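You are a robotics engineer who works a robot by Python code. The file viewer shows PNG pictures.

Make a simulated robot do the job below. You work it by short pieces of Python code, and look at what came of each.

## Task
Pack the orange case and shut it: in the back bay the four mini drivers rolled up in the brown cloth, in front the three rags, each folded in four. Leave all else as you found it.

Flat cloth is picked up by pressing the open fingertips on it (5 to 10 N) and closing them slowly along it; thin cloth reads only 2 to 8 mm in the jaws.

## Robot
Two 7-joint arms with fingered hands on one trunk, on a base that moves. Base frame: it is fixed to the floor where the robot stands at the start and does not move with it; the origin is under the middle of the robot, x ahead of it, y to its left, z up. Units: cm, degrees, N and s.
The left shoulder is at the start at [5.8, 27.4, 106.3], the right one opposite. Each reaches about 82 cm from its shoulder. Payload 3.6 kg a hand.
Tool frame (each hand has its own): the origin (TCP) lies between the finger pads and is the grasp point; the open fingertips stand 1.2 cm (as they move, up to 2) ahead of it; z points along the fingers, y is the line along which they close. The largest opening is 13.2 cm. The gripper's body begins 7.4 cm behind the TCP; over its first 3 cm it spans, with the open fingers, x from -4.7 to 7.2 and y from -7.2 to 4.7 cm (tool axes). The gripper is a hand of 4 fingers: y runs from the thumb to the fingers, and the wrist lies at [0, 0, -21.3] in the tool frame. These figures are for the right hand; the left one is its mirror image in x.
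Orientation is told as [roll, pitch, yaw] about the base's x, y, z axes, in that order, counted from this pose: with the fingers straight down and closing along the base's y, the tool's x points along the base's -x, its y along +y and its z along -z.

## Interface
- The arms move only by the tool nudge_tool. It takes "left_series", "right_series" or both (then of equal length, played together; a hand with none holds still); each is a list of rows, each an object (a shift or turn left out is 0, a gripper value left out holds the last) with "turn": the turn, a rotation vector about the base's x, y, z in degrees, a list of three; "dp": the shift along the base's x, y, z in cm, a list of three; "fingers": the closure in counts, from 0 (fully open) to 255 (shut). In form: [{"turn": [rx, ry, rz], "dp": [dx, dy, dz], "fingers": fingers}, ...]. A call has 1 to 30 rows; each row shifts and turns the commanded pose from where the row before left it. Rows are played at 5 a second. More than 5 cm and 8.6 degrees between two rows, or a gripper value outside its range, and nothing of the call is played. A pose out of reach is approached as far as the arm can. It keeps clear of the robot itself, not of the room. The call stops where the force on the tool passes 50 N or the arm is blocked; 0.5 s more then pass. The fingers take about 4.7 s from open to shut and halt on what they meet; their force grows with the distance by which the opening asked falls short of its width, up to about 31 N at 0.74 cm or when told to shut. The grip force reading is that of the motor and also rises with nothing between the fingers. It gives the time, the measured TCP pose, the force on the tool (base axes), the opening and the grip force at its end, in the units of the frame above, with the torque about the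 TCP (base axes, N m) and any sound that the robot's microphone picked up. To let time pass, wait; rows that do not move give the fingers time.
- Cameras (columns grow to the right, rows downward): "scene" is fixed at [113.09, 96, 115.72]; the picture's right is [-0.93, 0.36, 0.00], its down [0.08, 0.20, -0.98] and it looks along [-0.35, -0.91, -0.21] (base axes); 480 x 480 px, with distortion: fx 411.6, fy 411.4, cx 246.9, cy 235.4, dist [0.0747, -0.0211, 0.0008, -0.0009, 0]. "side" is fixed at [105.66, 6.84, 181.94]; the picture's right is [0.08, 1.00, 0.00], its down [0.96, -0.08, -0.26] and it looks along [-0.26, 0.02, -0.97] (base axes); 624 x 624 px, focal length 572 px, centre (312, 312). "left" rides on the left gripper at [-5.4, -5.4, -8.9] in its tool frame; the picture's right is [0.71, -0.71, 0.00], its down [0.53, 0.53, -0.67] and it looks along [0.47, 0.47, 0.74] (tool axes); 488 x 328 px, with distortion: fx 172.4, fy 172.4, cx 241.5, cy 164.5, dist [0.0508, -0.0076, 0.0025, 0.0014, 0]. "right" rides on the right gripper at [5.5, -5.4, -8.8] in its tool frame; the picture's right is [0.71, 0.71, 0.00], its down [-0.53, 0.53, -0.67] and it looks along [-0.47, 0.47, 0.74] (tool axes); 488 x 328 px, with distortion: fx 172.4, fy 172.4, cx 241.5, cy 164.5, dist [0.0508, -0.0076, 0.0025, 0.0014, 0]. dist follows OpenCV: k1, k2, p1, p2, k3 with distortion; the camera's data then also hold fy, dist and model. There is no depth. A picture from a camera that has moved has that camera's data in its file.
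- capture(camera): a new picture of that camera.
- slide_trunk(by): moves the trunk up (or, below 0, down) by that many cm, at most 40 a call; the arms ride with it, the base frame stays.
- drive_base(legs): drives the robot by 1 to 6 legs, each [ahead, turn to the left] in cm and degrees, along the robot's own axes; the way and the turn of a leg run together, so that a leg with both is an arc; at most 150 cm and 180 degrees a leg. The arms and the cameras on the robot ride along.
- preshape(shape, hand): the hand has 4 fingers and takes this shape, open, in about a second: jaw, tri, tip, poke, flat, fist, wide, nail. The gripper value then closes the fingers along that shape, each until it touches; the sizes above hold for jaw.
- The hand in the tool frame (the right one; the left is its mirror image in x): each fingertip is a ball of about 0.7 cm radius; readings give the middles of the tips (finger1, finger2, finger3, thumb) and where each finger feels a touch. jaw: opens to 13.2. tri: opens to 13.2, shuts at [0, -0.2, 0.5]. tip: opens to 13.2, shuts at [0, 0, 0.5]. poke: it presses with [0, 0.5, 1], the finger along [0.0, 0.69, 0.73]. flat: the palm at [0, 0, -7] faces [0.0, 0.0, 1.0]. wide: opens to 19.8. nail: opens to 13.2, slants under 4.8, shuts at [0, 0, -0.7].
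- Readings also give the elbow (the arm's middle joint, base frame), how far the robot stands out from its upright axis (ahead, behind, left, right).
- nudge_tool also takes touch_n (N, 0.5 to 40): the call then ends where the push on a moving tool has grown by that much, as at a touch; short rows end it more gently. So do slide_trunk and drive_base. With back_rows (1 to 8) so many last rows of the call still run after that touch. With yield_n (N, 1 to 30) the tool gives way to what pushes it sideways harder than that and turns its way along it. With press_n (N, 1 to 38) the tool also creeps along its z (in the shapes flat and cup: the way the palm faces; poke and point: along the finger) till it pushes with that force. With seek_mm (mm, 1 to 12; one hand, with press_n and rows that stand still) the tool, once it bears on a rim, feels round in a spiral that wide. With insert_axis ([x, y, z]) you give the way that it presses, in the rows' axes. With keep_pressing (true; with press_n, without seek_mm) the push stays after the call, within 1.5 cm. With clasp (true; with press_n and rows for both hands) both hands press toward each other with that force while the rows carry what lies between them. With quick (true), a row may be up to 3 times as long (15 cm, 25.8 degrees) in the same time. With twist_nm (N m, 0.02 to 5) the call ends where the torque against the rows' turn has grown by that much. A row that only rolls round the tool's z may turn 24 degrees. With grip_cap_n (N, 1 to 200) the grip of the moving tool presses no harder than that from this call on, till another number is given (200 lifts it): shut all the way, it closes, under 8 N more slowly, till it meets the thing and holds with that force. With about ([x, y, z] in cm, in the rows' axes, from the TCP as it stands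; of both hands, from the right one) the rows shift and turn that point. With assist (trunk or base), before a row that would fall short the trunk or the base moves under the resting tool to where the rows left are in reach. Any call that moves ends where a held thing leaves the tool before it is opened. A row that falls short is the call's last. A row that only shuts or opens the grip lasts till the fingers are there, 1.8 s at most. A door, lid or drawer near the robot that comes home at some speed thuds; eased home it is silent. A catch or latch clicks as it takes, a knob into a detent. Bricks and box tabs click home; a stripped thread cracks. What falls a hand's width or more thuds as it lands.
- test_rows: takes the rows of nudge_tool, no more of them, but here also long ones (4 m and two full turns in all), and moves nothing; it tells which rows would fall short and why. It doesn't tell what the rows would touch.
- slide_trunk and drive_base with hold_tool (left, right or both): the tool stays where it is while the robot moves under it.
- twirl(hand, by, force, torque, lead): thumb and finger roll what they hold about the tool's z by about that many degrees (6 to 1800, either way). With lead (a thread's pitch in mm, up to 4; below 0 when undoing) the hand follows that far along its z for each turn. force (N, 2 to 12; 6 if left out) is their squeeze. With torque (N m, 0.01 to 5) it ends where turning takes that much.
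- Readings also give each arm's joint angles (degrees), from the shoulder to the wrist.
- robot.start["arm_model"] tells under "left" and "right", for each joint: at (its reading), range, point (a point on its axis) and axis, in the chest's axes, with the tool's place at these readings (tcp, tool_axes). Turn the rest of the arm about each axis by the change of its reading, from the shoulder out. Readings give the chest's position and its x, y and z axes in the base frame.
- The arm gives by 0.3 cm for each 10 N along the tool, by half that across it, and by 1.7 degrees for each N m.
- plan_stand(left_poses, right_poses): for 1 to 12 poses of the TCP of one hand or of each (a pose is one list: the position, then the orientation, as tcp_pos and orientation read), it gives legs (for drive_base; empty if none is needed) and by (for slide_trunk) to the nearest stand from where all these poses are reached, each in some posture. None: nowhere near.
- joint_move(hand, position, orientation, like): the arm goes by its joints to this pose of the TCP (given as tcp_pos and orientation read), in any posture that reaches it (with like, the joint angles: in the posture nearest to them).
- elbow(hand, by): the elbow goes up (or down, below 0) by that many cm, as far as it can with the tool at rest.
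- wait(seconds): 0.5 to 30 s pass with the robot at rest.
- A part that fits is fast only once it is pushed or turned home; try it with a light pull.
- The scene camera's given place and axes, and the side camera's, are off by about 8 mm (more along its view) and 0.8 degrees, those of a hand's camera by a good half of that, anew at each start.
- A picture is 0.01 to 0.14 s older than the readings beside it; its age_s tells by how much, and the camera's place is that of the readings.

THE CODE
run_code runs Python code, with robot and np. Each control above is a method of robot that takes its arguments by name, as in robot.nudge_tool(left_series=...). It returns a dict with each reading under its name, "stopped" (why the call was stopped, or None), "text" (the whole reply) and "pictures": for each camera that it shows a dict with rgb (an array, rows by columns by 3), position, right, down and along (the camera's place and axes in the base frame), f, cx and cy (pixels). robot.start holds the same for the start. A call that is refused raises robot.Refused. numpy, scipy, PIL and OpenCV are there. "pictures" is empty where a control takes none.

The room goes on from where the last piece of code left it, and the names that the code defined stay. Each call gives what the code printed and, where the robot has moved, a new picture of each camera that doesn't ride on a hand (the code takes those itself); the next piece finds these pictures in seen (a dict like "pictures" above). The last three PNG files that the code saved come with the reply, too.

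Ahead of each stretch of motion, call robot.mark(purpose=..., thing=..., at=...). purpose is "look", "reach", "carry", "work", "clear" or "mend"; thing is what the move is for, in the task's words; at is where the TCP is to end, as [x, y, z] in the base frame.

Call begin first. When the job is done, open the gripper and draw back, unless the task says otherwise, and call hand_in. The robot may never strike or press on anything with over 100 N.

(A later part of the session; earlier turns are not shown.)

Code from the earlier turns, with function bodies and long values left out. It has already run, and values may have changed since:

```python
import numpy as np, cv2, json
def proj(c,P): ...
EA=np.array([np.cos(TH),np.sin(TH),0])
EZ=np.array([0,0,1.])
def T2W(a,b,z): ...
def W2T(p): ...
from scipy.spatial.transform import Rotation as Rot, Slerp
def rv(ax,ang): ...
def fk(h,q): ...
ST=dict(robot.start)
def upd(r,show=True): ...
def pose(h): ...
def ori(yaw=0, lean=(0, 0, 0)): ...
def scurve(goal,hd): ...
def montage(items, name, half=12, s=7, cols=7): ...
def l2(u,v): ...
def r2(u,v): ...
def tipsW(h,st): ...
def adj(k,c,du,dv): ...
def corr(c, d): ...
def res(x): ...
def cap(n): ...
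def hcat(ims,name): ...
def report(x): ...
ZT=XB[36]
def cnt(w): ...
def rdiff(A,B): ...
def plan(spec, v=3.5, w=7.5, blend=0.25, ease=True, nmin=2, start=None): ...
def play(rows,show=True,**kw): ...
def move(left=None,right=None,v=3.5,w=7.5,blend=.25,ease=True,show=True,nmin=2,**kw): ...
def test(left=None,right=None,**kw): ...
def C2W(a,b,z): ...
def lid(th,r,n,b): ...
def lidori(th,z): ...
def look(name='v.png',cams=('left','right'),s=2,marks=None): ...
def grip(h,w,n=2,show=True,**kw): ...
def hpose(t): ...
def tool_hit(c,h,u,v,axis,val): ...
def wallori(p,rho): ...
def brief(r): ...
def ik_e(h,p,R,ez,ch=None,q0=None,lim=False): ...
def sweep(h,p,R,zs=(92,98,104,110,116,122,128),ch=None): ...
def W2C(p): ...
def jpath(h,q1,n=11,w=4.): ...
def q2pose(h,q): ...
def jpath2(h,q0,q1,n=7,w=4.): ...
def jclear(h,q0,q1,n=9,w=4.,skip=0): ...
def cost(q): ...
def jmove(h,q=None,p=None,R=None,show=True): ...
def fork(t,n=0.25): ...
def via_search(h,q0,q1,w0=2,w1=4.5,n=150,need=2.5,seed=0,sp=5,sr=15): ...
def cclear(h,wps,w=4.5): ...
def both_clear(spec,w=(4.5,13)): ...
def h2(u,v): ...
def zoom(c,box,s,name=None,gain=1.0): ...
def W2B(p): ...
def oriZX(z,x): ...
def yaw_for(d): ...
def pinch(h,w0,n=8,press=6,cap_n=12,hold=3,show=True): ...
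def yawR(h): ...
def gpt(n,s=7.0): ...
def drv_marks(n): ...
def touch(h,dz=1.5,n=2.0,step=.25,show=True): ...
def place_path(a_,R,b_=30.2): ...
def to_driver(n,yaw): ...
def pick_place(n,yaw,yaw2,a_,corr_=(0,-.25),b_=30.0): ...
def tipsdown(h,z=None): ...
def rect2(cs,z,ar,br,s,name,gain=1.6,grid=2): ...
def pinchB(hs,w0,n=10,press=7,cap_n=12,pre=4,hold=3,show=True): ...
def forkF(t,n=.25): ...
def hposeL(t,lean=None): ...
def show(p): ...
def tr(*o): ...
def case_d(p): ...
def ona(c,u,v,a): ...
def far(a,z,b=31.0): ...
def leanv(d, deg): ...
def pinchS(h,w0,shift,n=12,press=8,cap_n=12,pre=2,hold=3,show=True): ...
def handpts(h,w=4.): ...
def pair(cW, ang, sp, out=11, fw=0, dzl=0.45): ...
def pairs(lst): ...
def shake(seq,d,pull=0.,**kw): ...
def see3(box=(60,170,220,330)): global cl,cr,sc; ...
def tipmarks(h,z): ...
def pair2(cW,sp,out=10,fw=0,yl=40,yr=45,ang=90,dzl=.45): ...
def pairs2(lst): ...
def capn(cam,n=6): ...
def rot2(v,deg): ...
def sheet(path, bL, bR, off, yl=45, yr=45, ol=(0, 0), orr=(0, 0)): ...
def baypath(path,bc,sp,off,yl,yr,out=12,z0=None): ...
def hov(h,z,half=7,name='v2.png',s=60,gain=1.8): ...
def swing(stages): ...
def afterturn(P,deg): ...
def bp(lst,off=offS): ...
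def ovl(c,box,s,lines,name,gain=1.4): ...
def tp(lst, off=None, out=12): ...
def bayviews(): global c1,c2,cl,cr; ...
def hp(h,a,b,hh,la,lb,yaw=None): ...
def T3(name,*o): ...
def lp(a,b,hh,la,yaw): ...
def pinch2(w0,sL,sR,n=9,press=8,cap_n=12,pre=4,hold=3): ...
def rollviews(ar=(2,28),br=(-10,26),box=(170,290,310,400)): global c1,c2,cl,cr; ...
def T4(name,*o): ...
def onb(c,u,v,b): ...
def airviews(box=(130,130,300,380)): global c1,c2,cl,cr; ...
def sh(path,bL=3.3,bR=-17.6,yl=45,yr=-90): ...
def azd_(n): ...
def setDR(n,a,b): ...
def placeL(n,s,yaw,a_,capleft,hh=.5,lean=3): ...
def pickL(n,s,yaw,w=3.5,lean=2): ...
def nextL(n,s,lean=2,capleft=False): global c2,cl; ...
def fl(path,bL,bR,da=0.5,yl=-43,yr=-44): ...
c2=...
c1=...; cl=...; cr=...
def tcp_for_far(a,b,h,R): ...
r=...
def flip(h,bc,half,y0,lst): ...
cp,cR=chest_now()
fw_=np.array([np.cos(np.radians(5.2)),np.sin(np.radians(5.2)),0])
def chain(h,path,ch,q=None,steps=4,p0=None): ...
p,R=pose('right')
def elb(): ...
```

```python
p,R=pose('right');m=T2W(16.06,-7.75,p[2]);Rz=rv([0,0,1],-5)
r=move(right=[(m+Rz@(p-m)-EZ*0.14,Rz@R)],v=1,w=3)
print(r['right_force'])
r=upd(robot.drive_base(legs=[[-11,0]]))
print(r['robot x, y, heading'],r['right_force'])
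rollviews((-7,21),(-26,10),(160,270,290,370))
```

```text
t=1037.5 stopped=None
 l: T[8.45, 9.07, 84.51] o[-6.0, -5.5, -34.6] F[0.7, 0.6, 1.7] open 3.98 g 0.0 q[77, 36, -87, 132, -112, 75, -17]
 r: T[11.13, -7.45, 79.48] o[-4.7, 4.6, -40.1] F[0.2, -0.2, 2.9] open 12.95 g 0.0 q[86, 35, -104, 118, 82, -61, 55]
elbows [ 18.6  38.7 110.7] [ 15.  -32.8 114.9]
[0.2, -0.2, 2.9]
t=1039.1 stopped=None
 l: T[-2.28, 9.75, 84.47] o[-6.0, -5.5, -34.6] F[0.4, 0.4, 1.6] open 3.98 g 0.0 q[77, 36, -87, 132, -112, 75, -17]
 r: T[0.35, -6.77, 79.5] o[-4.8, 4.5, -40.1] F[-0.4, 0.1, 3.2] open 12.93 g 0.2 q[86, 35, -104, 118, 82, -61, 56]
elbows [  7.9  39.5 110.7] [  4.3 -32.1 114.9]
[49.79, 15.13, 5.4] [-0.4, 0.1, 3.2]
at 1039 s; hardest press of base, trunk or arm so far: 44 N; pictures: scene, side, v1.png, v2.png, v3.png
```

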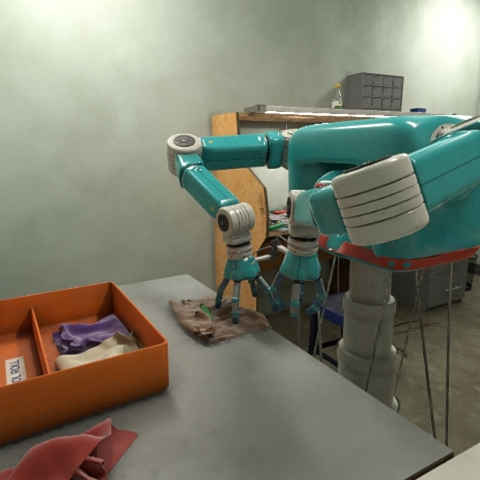

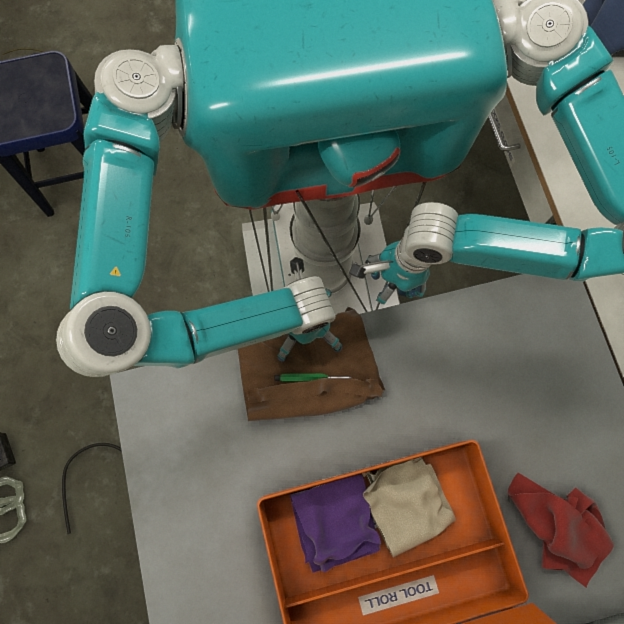

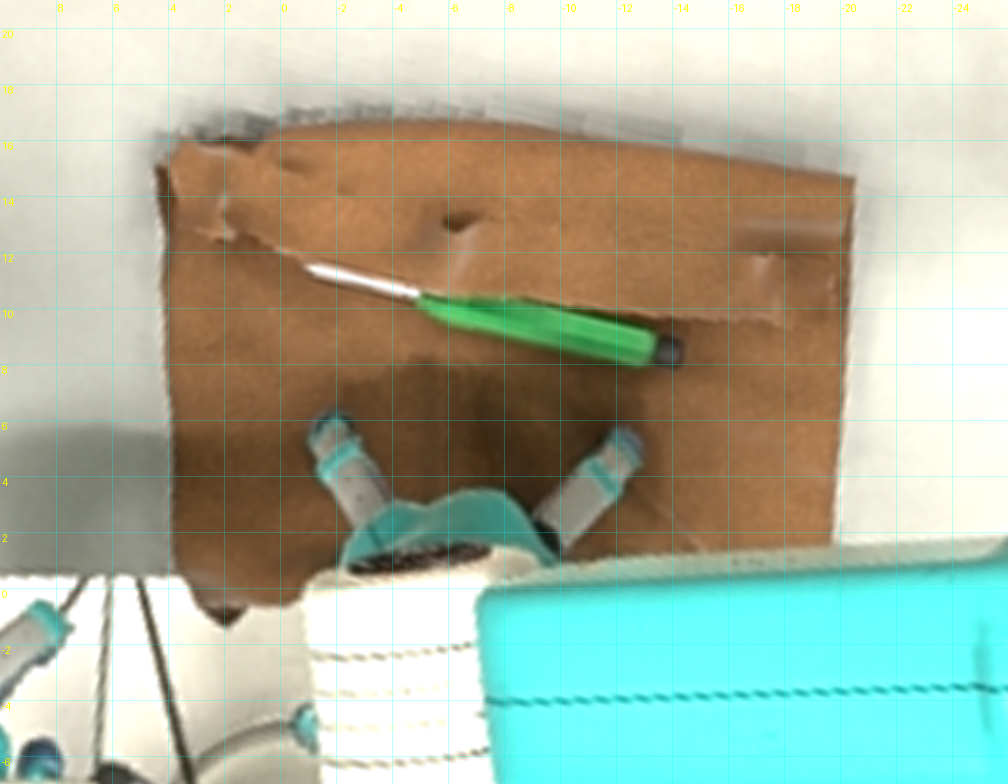

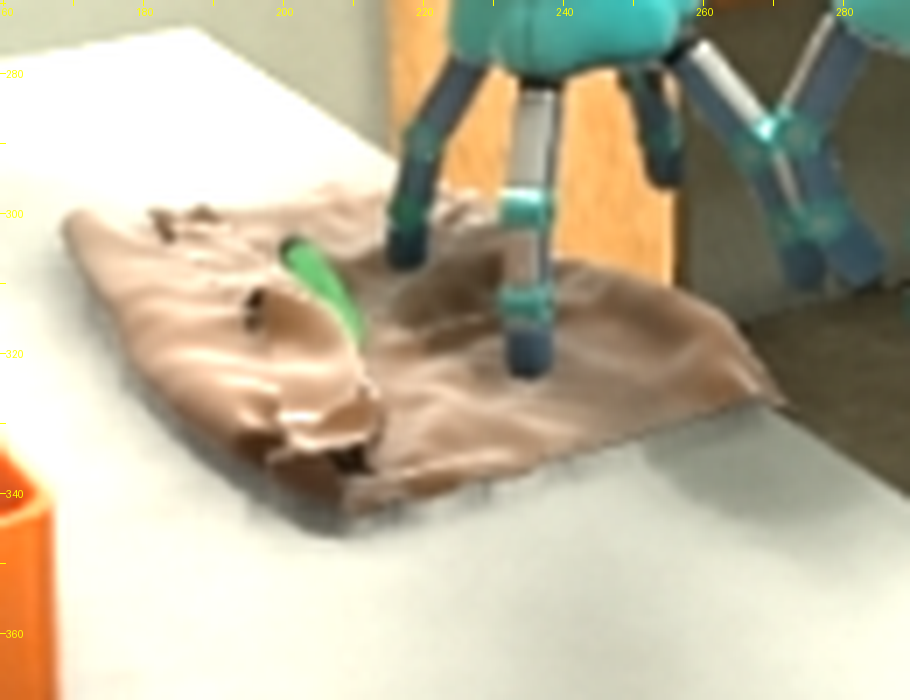

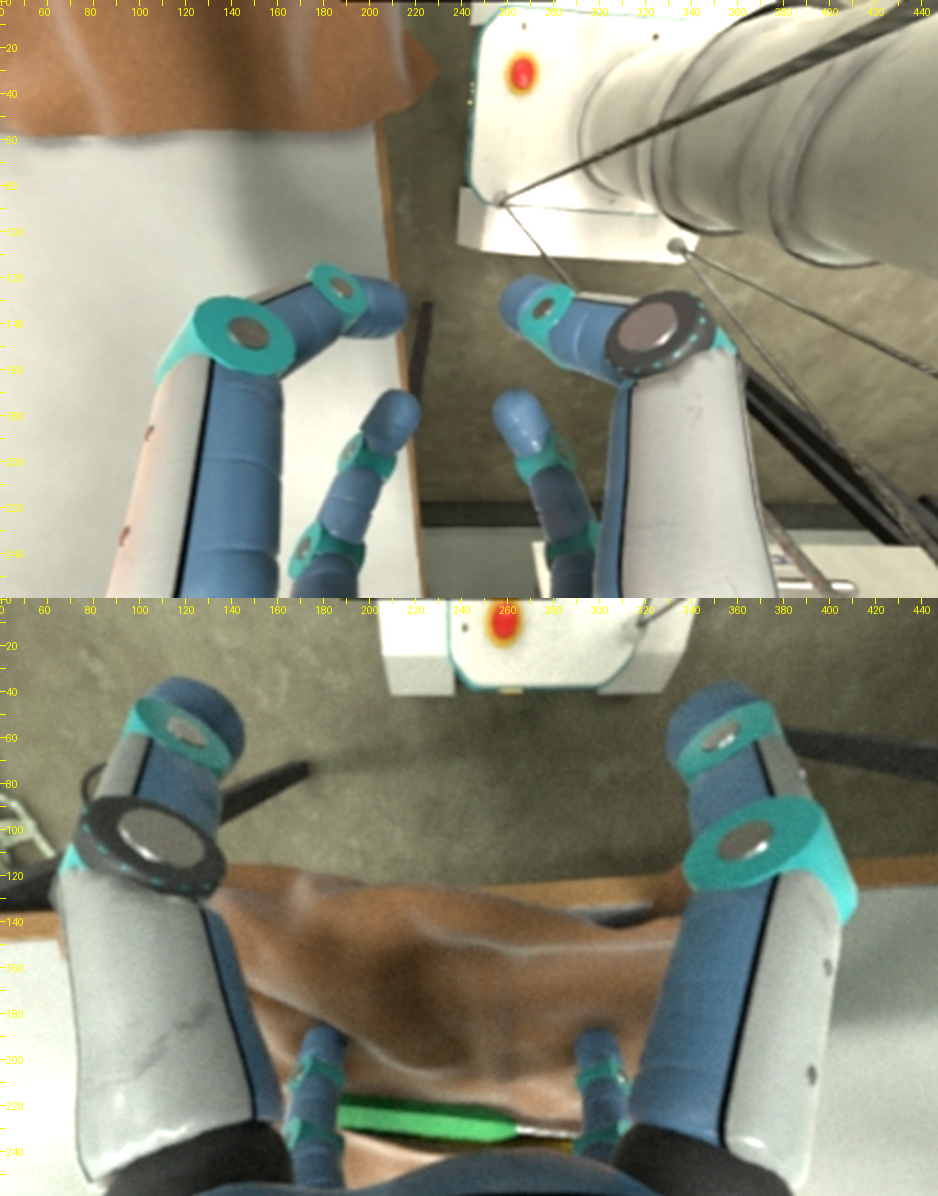

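```python
zoom(cr,(0,90,488,260),2.4,'v1.png',1.6)
zoom(cl,(0,0,280,110),4,'v3.png',1.7)
zoom(c1,(190,285,290,345),11,'v2.png',1.5)
```

```text
at 1039 s; hardest press of base, trunk or arm so far: 44 N; pictures: v1.png, v3.png, v2.png
```

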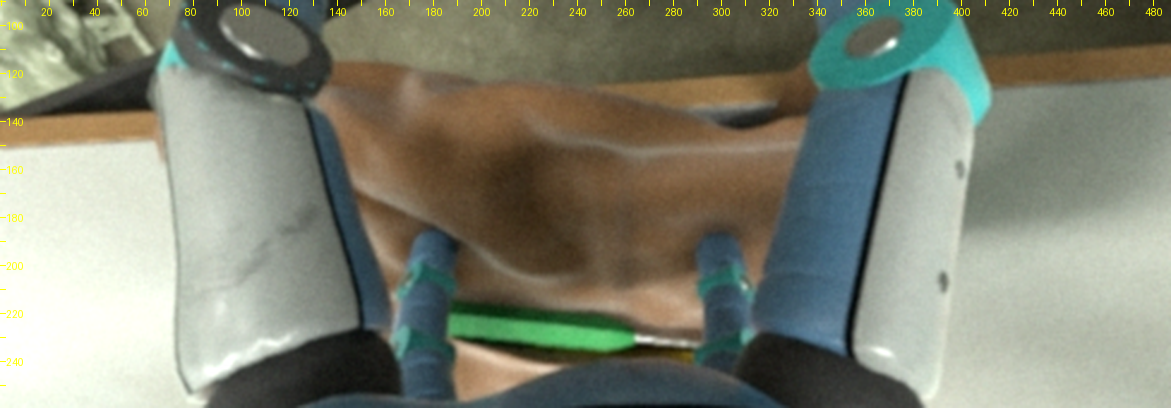

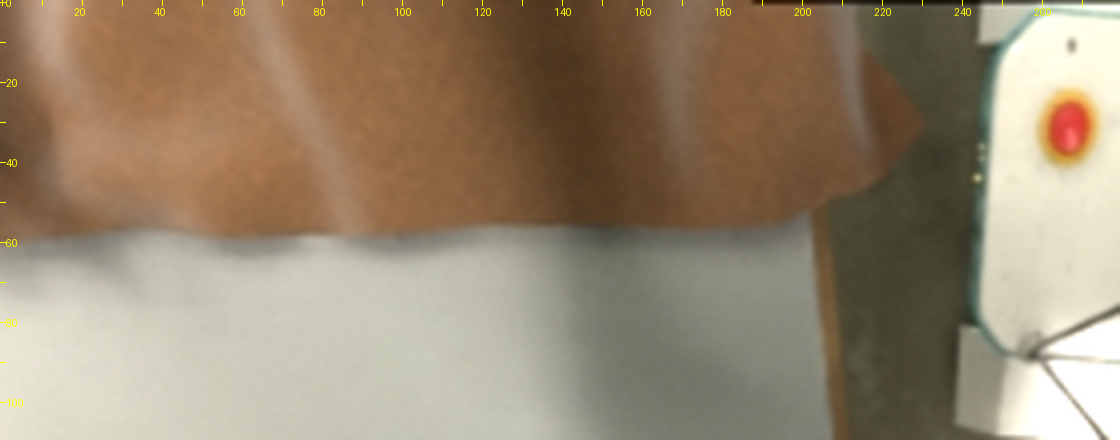

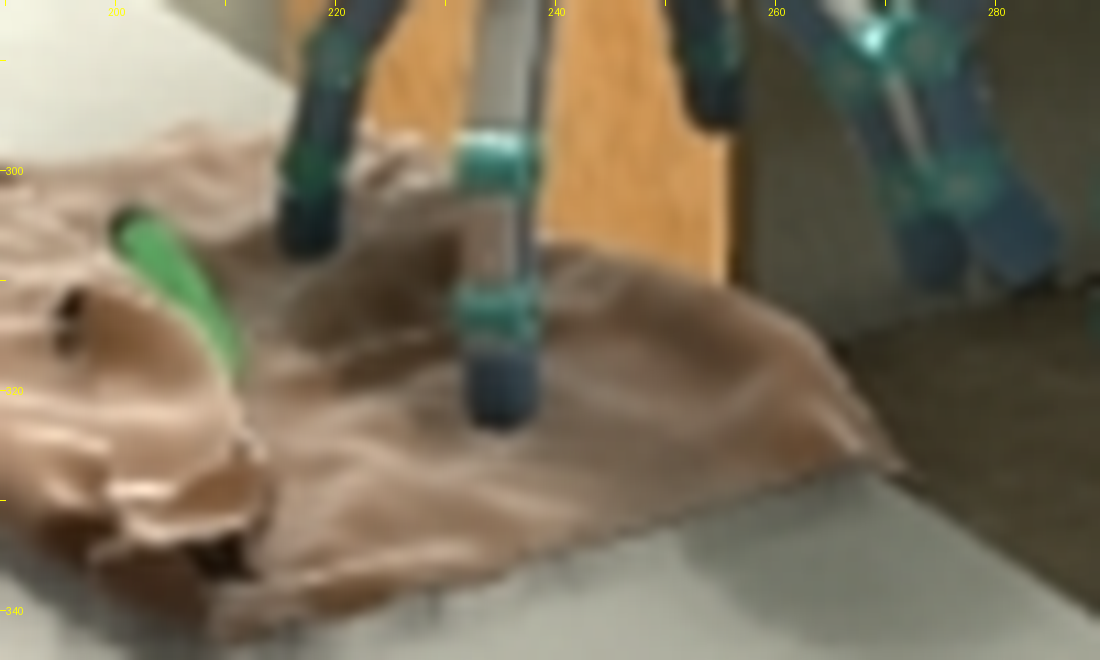

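```python
def sv(a,b,z=0.8,c=None):
    c=c2 if c is None else c
    u,v=proj(c,T2W(a,b,ZT+z))[:2];return (c,float(u),float(v))
print(sv(13,-6.3)[1:])
T4('tunnel top',sv(12.9,-6.4),(c1,196.5,311))
T4('tunnel floor',sv(13.5,-6.4),(c1,195.5,317))
T4('green butt',sv(8.45,-14),(c1,201,304.5))
T4('lip right corner',sv(11.9,-17.2),(c1,181.5,300))
T4('lip right b',sv(10.5,-17.2),(c1,188,299.5))
T4('left corner',sv(-1.4,1.9),(cl,230,31))
zoom(c1,(160,285,230,350),14,'v2.png',1.3)
rect2([c2],ZT+1.8,(6,20),(-22,6),40,'v1.png',1.5)
```

```text
Traceback (most recent call last):
  File "code391", line 4, in <module>
    print(sv(13,-6.3)[1:])
          ~~^^^^^^^^^
  File "code391", line 3, in sv
    u,v=proj(c,T2W(a,b,ZT+z))[:2];return (c,float(u),float(v))
    ^^^
ValueError: not enough values to unpack (expected 2, got 1)
at 1039 s; hardest press of base, trunk or arm so far: 44 N; pictures: none, as the robot has not moved
```

```python
def sv(a,b,z=0.8,c=None):
    c=c2 if c is None else c
    u,v=np.ravel(proj(c,T2W(a,b,ZT+z)))[:2];return (c,float(u),float(v))
T4('tunnel top',sv(12.9,-6.4),(c1,196.5,311))
T4('tunnel floor',sv(13.5,-6.4),(c1,195.5,317))
T4('green butt',sv(8.45,-14),(c1,201,304.5))
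T4('lip right corner',sv(11.9,-17.2),(c1,181.5,300))
T4('lip right b',sv(10.5,-17.2),(c1,188,299.5))
T4('left corner',sv(-1.4,1.9),(cl,230,31))
zoom(c1,(160,285,230,350),14,'v2.png',1.3)
rect2([c2],ZT+1.8,(6,20),(-22,6),40,'v1.png',1.5)
```

```text
tunnel top [13.1 -6.5  2.8] [0.09, 0.09]
tunnel floor [13.4 -6.4  1.5] [0.15, 0.15]
green butt [  8.5 -14.    1. ] [0.06, 0.06]
lip right corner [ 12.2 -17.2   1.9] [0.19, 0.19]
lip right b [ 10.7 -17.2   1.7] [0.05, 0.05]
left corner [-1.8  2.3 -1. ] [0.2, 0.2]
at 1039 s; hardest press of base, trunk or arm so far: 44 N; pictures: v2.png, v1.png
```

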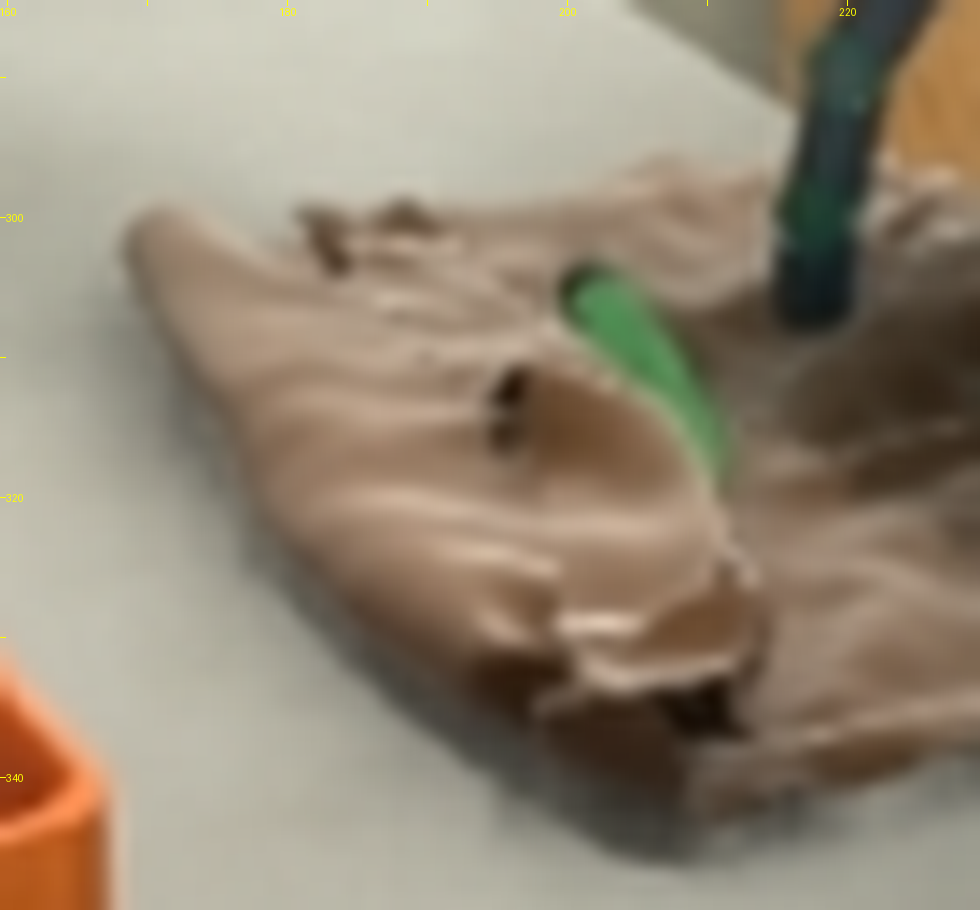

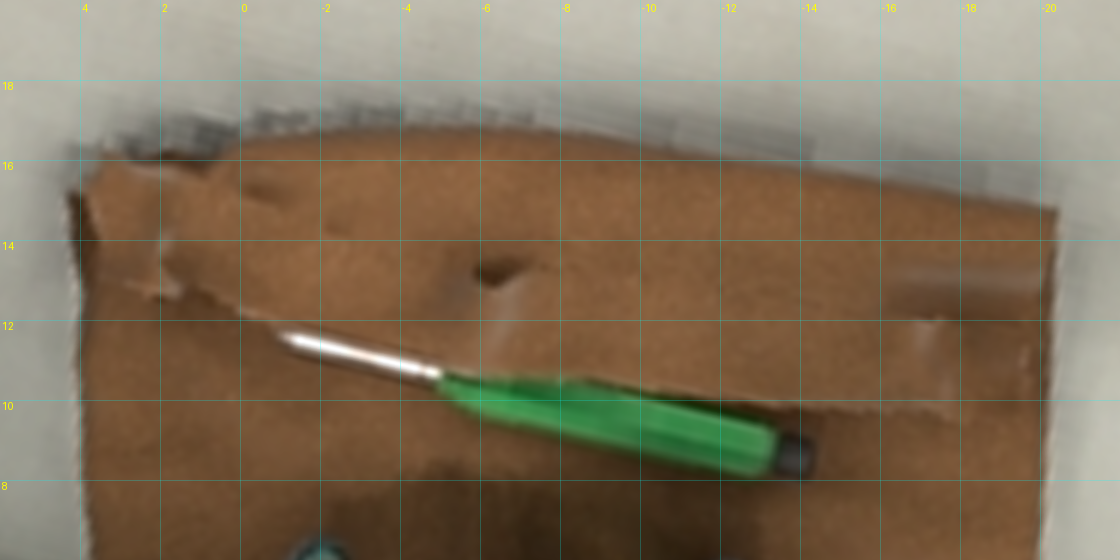

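```python
p,R=pose('right');tw=tipsW('right',ST);m=(tw[1]+tw[2])/2
Rt=Rot.from_rotvec(-EA*np.radians(1.2)).as_matrix()
print('left tip dz',(Rt@(tw[1]-m))[2]-(tw[1]-m)[2])
Rz=rv([0,0,1],8)
p1=m+Rt@(p-m)-EZ*0.12;R1=Rt@R
p2=m+Rz@Rt@(p-m)-EZ*0.12-EA*1.7;R2=Rz@Rt@R
robot.mark(purpose='work',thing='brown cloth: slide its free edge over the table edge to grip it',at=p2.tolist())
r=move(right=[(p1,R1),(p2,R2)],v=0.5,w=2,blend=0)
print(r['right_force'],[ (W2T(q)-[0,0,ZT]).round(2) for q in tipsW('right',ST)])
rollviews((-7,21),(-26,10),(160,270,290,370))
```

```text
left tip dz -0.10454134609779911
t=1041.1 stopped=None
 l: T[-2.25, 9.75, 84.48] o[-6.0, -5.5, -34.6] F[0.3, 0.5, 1.6] open 3.98 g 0.1 q[77, 36, -87, 132, -112, 75, -17]
 r: T[-1.29, -7.39, 79.49] o[-5.1, 3.6, -32.4] F[1.1, 0.6, 3.3] open 12.95 g 0.1 q[87, 34, -105, 121, 79, -62, 53]
elbows [  8.   39.4 110.7] [  4.4 -31.8 115.1]
[1.1, 0.6, 3.3] [array([-6.6 , -2.79,  1.64]), array([ 3.4 , -2.02,  0.49]), array([  4.05, -12.22,   0.73]), array([ -6.12, -12.84,   1.7 ])]
at 1042 s; hardest press of base, trunk or arm so far: 44 N; pictures: scene, side, v1.png, v2.png, v3.png
```

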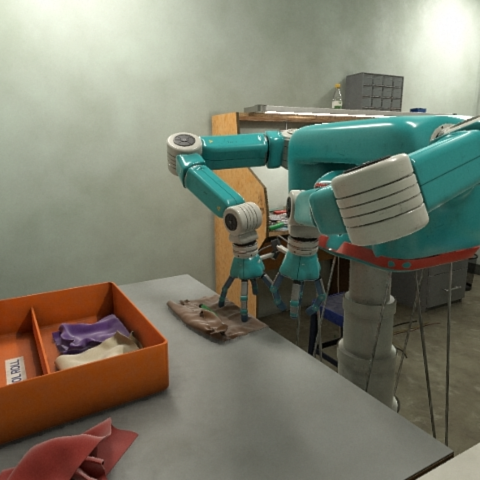

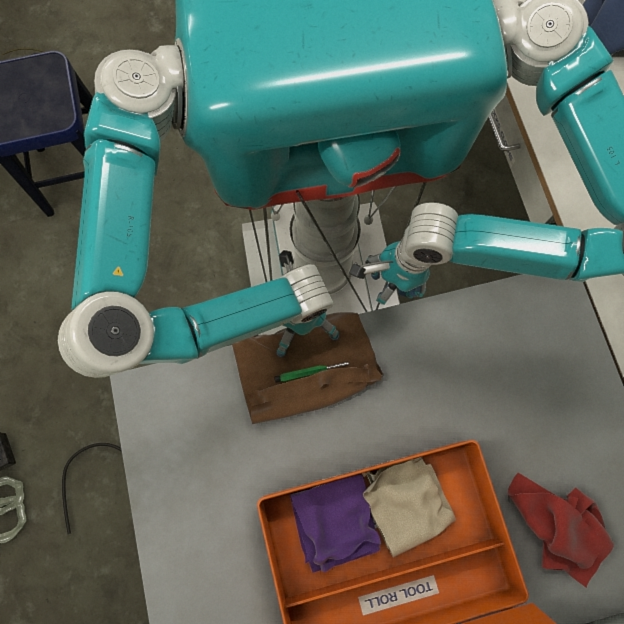

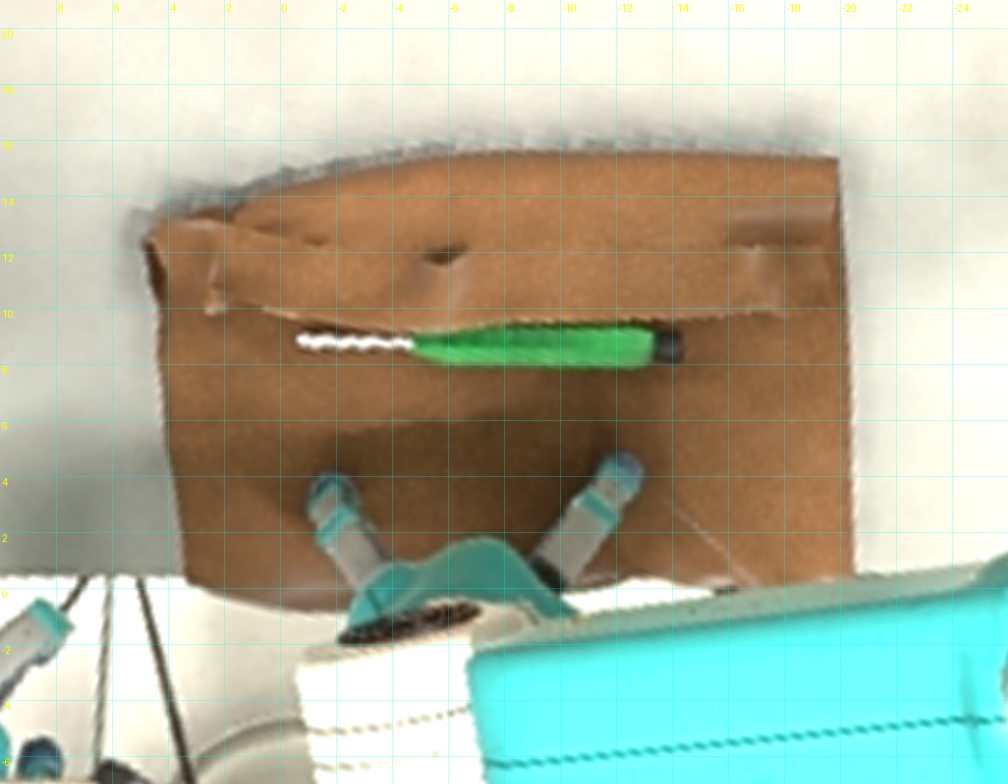

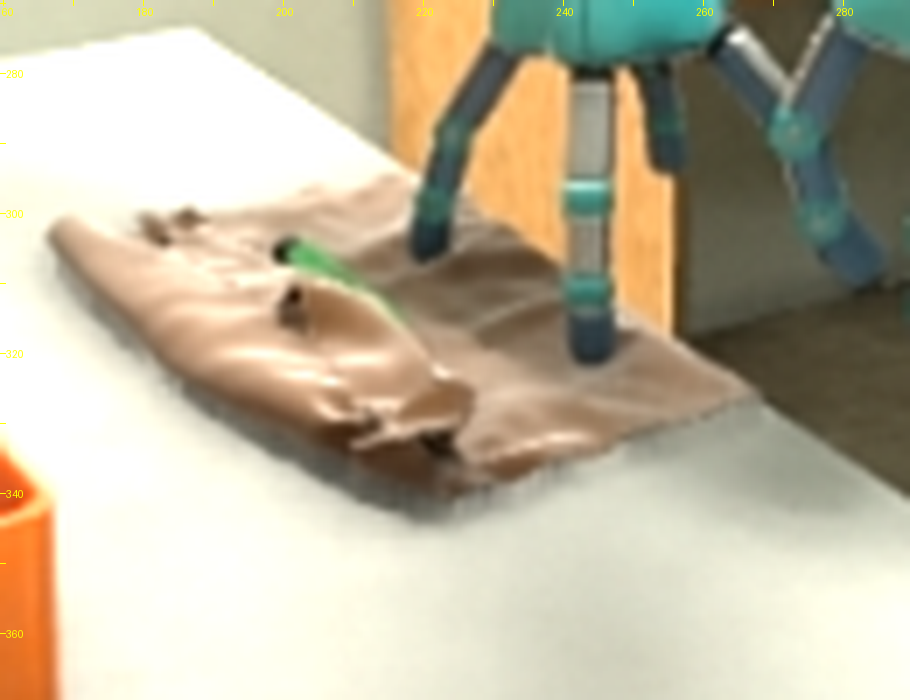

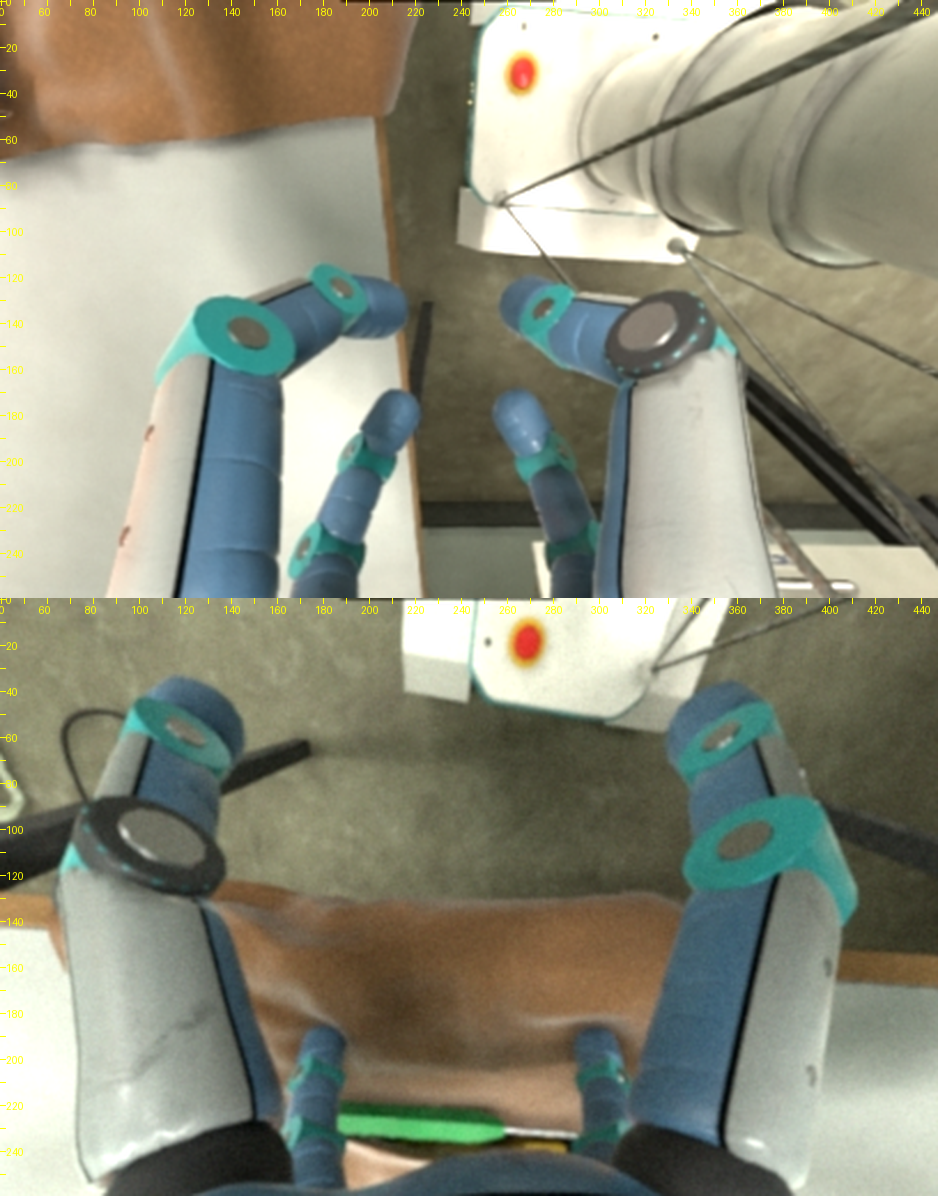

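```python
T4('tunnel top',sv(11.6,-5.8),(c1,201.5,309.5))
T4('lip right corner',sv(12.1,-16.9),(c1,179.8,300))
def far2(aL,bL,hL,aR,bR,hR,la=7):
    # pose of the open right hand with its two far tips at these readings
    yaw=-44.6+np.degrees(np.arctan2(aR-aL,bL-bR));lb=-np.degrees(np.arcsin((hL-hR)/10.2))
    R=ori(yaw,leanv((la,lb+1e-6),np.hypot(la,lb)))
    m=(np.array([[0,7.17,0.47],[-7.17,0,0.5]])@R.T).mean(0)
    return (T2W((aL+aR)/2,(bL+bR)/2,ZT+(hL+hR)/2)-m,R)
P1=[far2(5,-3,3.4,5.4,-13.2,3.3),far2(9.5,-5.3,4.6,9.9,-15.5,4.0),far2(13.6,-6.1,4.0,14,-16.3,3.3),far2(13.7,-6.1,2.1,14.1,-16.3,1.45)]
P2=[far2(11.6,-6.1,1.95,12,-16.3,1.3),far2(9.8,-6.1,2.3,10.2,-16.3,1.4),far2(8.2,-6.1,2.3,8.6,-16.3,1.4),far2(6.7,-6.1,1.1,7.1,-16.3,0.9),far2(6.0,-6.1,0.85,6.4,-16.3,0.8)]
for p,R in P1+P2: print([(W2T(p+R@np.array(q))-[0,0,ZT]).round(1) for q in ([7.1,0,.45],[0,7.17,.47],[-7.17,0,.5],[0,-7.2,.55])])
test(right=P1+P2);both_clear({'right':P1+P2},(4,13))
```

```text
tunnel top [11.9 -5.9  3.2] [0.03, 0.03]
lip right corner [ 12.6 -16.9   2. ] [0.34, 0.34]
[array([-5. , -3.6,  4.7]), array([ 5. , -3. ,  3.4]), array([  5.4, -13.2,   3.3]), array([ -4.7, -13.7,   4.4])]
[array([-0.5, -5.9,  5.9]), array([ 9.5, -5.3,  4.6]), array([  9.9, -15.5,   4. ]), array([ -0.2, -16. ,   5.1])]
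[array([ 3.6, -6.7,  5.3]), array([13.6, -6.1,  4. ]), array([ 14. , -16.3,   3.3]), array([  3.9, -16.8,   4.4])]
[array([ 3.7, -6.7,  3.4]), array([13.7, -6.1,  2.1]), array([ 14.1, -16.3,   1.4]), array([  4. , -16.8,   2.6])]
[array([ 1.6, -6.7,  3.2]), array([11.6, -6.1,  2. ]), array([ 12. , -16.3,   1.3]), array([  1.9, -16.8,   2.4])]
[array([-0.2, -6.7,  3.5]), array([ 9.8, -6.2,  2.3]), array([ 10.2, -16.2,   1.4]), array([  0.1, -16.8,   2.5])]
[array([-1.8, -6.7,  3.5]), array([ 8.2, -6.2,  2.3]), array([  8.6, -16.2,   1.4]), array([ -1.5, -16.8,   2.5])]
[array([-3.3, -6.7,  2.4]), array([ 6.7, -6.1,  1.1]), array([  7.1, -16.3,   0.9]), array([ -3. , -16.8,   2. ])]
[array([-4. , -6.7,  2.1]), array([ 6. , -6.1,  0.9]), array([  6.4, -16.3,   0.8]), array([ -3.7, -16.8,   1.9])]
9 rows: every row is in reach
right fingertips at the last pose, as now bent (base frame): [[76.0, 7.2, 79.9], [85.8, 9.4, 78.6], [87.9, -0.6, 78.5], [78.1, -2.7, 79.8]]
min hands, caseL, caseR, tableL, tableR [ 4.3 25.5 13.5  5.1  0.1]
at 1042 s; hardest press of base, trunk or arm so far: 44 N; pictures: scene, side
```

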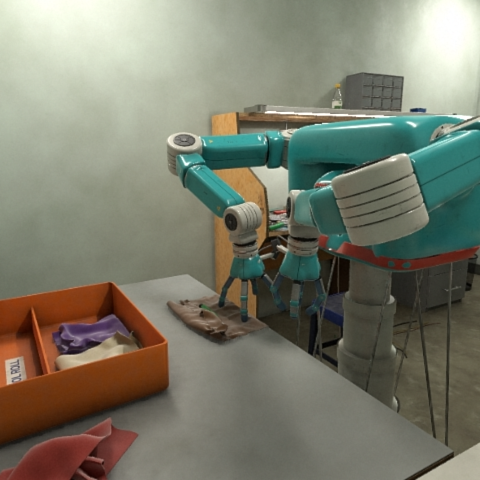

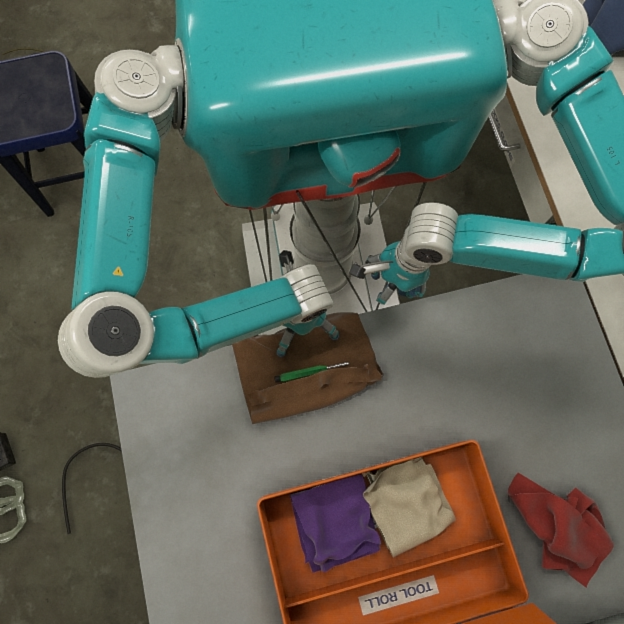

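```python
robot.mark(purpose='reach',thing='brown cloth: folded-back lip of the flap',at=P1[-1][0].tolist())
r=move(right=P1[:3],v=2.5)
r=move(right=P1[3:],v=0.7,touch_n=3)
A=capn('right',3);c1=capn('scene',5)
zoom(A,(110,90,380,250),4,'v1.png',1.6);zoom(c1,(160,270,250,350),11,'v2.png',1.3)
```

```text
t=1043.4 stopped=None
 l: T[-2.24, 9.75, 84.47] o[-6.0, -5.5, -34.6] F[0.5, 0.5, 1.8] open 3.98 g 0.1 q[77, 36, -87, 132, -112, 75, -17]
 r: T[8.81, -11.51, 82.45] o[-2.2, 7.9, -33.0] F[-0.2, 0.2, -0.1] open 12.97 g 0.1 q[87, 45, -100, 107, 95, -61, 24]
elbows [  8.   39.4 110.7] [  2.5 -36.8 117.2]
t=1044.8 stopped=None
 l: T[-2.24, 9.74, 84.47] o[-6.0, -5.5, -34.6] F[0.5, 0.4, 1.8] open 3.98 g 0.1 q[77, 36, -87, 132, -112, 75, -17]
 r: T[8.96, -11.52, 80.68] o[-2.2, 7.5, -33.5] F[-0.1, 0.2, 0.0] open 12.97 g 0.1 q[86, 44, -101, 106, 92, -60, 24]
elbows [  8.   39.4 110.7] [  2.7 -36.5 116.1]
at 1045 s; hardest press of base, trunk or arm so far: 44 N; pictures: scene, side, v1.png, v2.png
```

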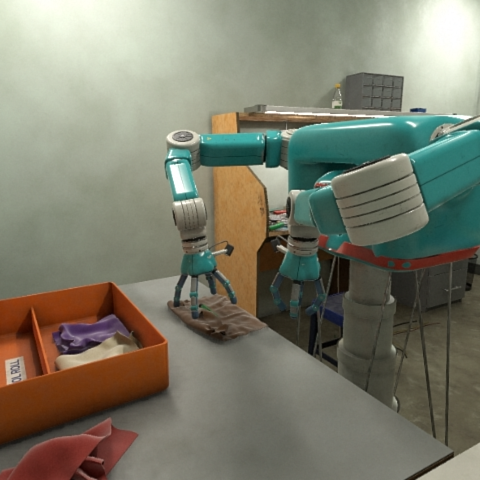

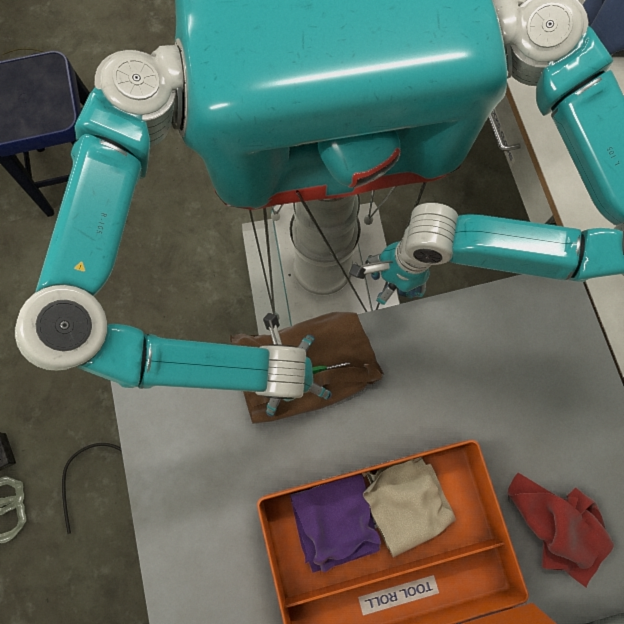

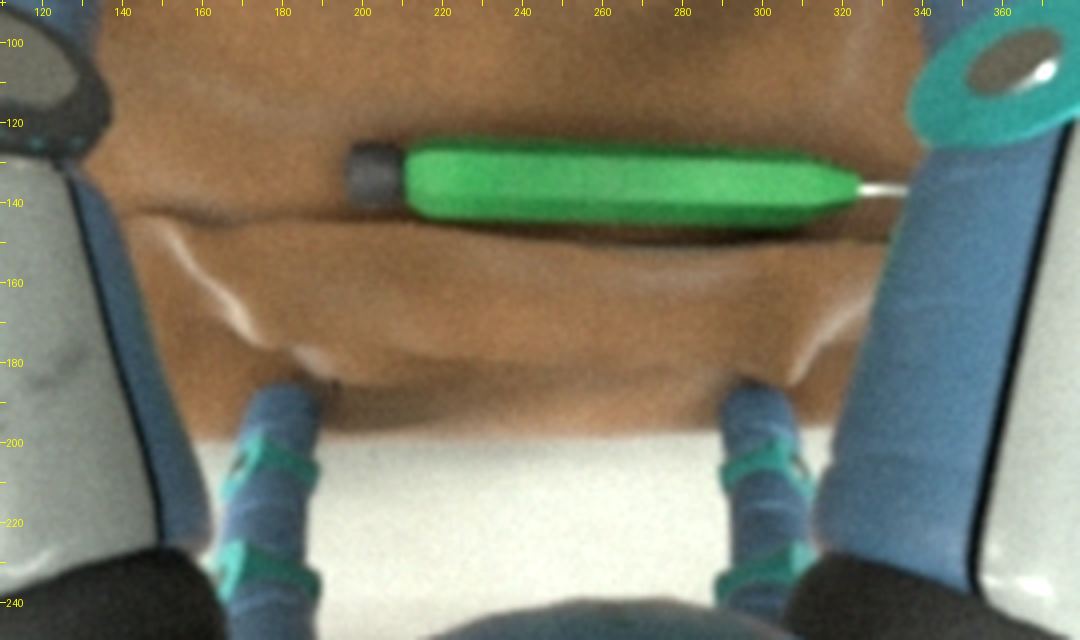

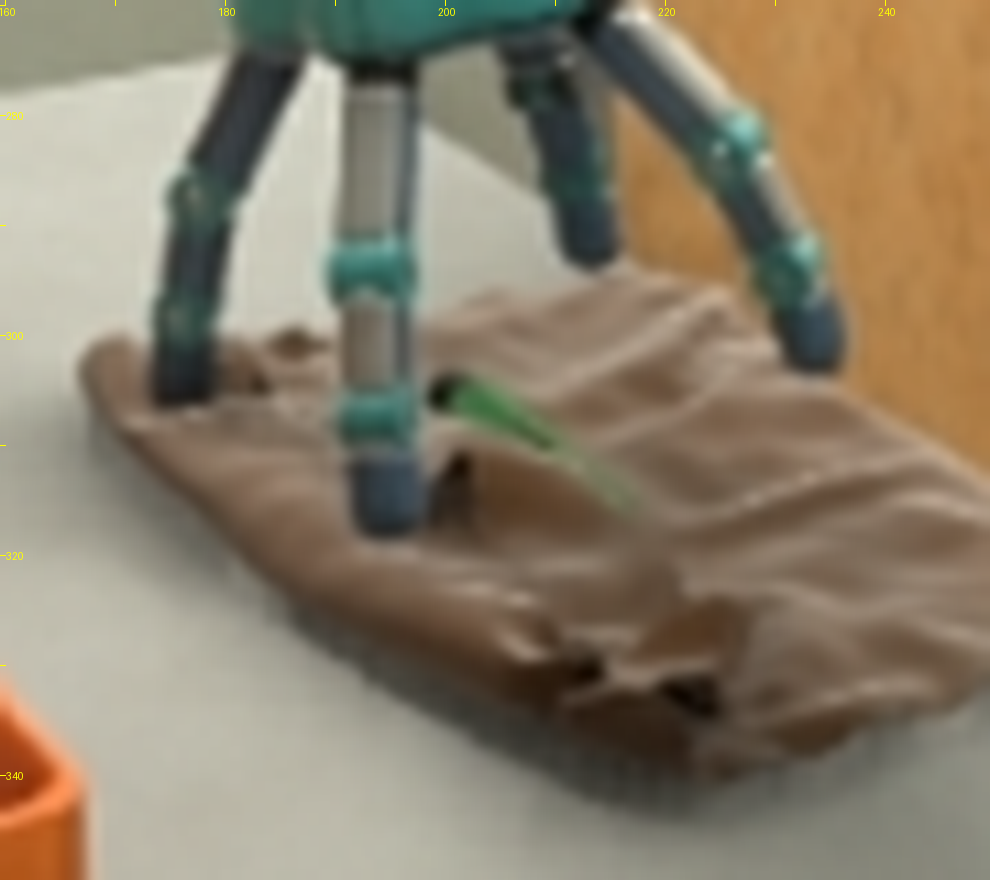

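```python
P2=[far2(13.0,-6.0,1.8,13.4,-16.2,1.0),far2(11.4,-6.0,1.75,11.8,-16.2,0.95),far2(9.8,-6.0,2.2,10.2,-16.2,1.3),far2(8.3,-6.0,2.3,8.7,-16.2,1.4)]
robot.mark(purpose='work',thing='brown cloth: turn the lip over the green driver',at=P2[-1][0].tolist())
r=move(right=P2,v=0.6,touch_n=6)
A=capn('right',3);c1=capn('scene',5)
zoom(A,(110,110,380,270),4,'v1.png',1.6);zoom(c1,(160,270,250,350),11,'v2.png',1.3)
```

```text
t=1047.7 stopped=None
 l: T[-2.24, 9.75, 84.47] o[-6.0, -5.5, -34.6] F[0.4, 0.5, 1.6] open 3.98 g 0.0 q[77, 36, -87, 132, -112, 75, -17]
 r: T[3.51, -11.35, 80.79] o[-0.9, 8.8, -33.2] F[0.0, 0.4, 0.0] open 13.0 g 0.0 q[85, 47, -103, 118, 86, -56, 35]
elbows [  8.   39.4 110.7] [  1.9 -38.  116.5]
at 1048 s; hardest press of base, trunk or arm so far: 44 N; pictures: scene, side, v1.png, v2.png
```

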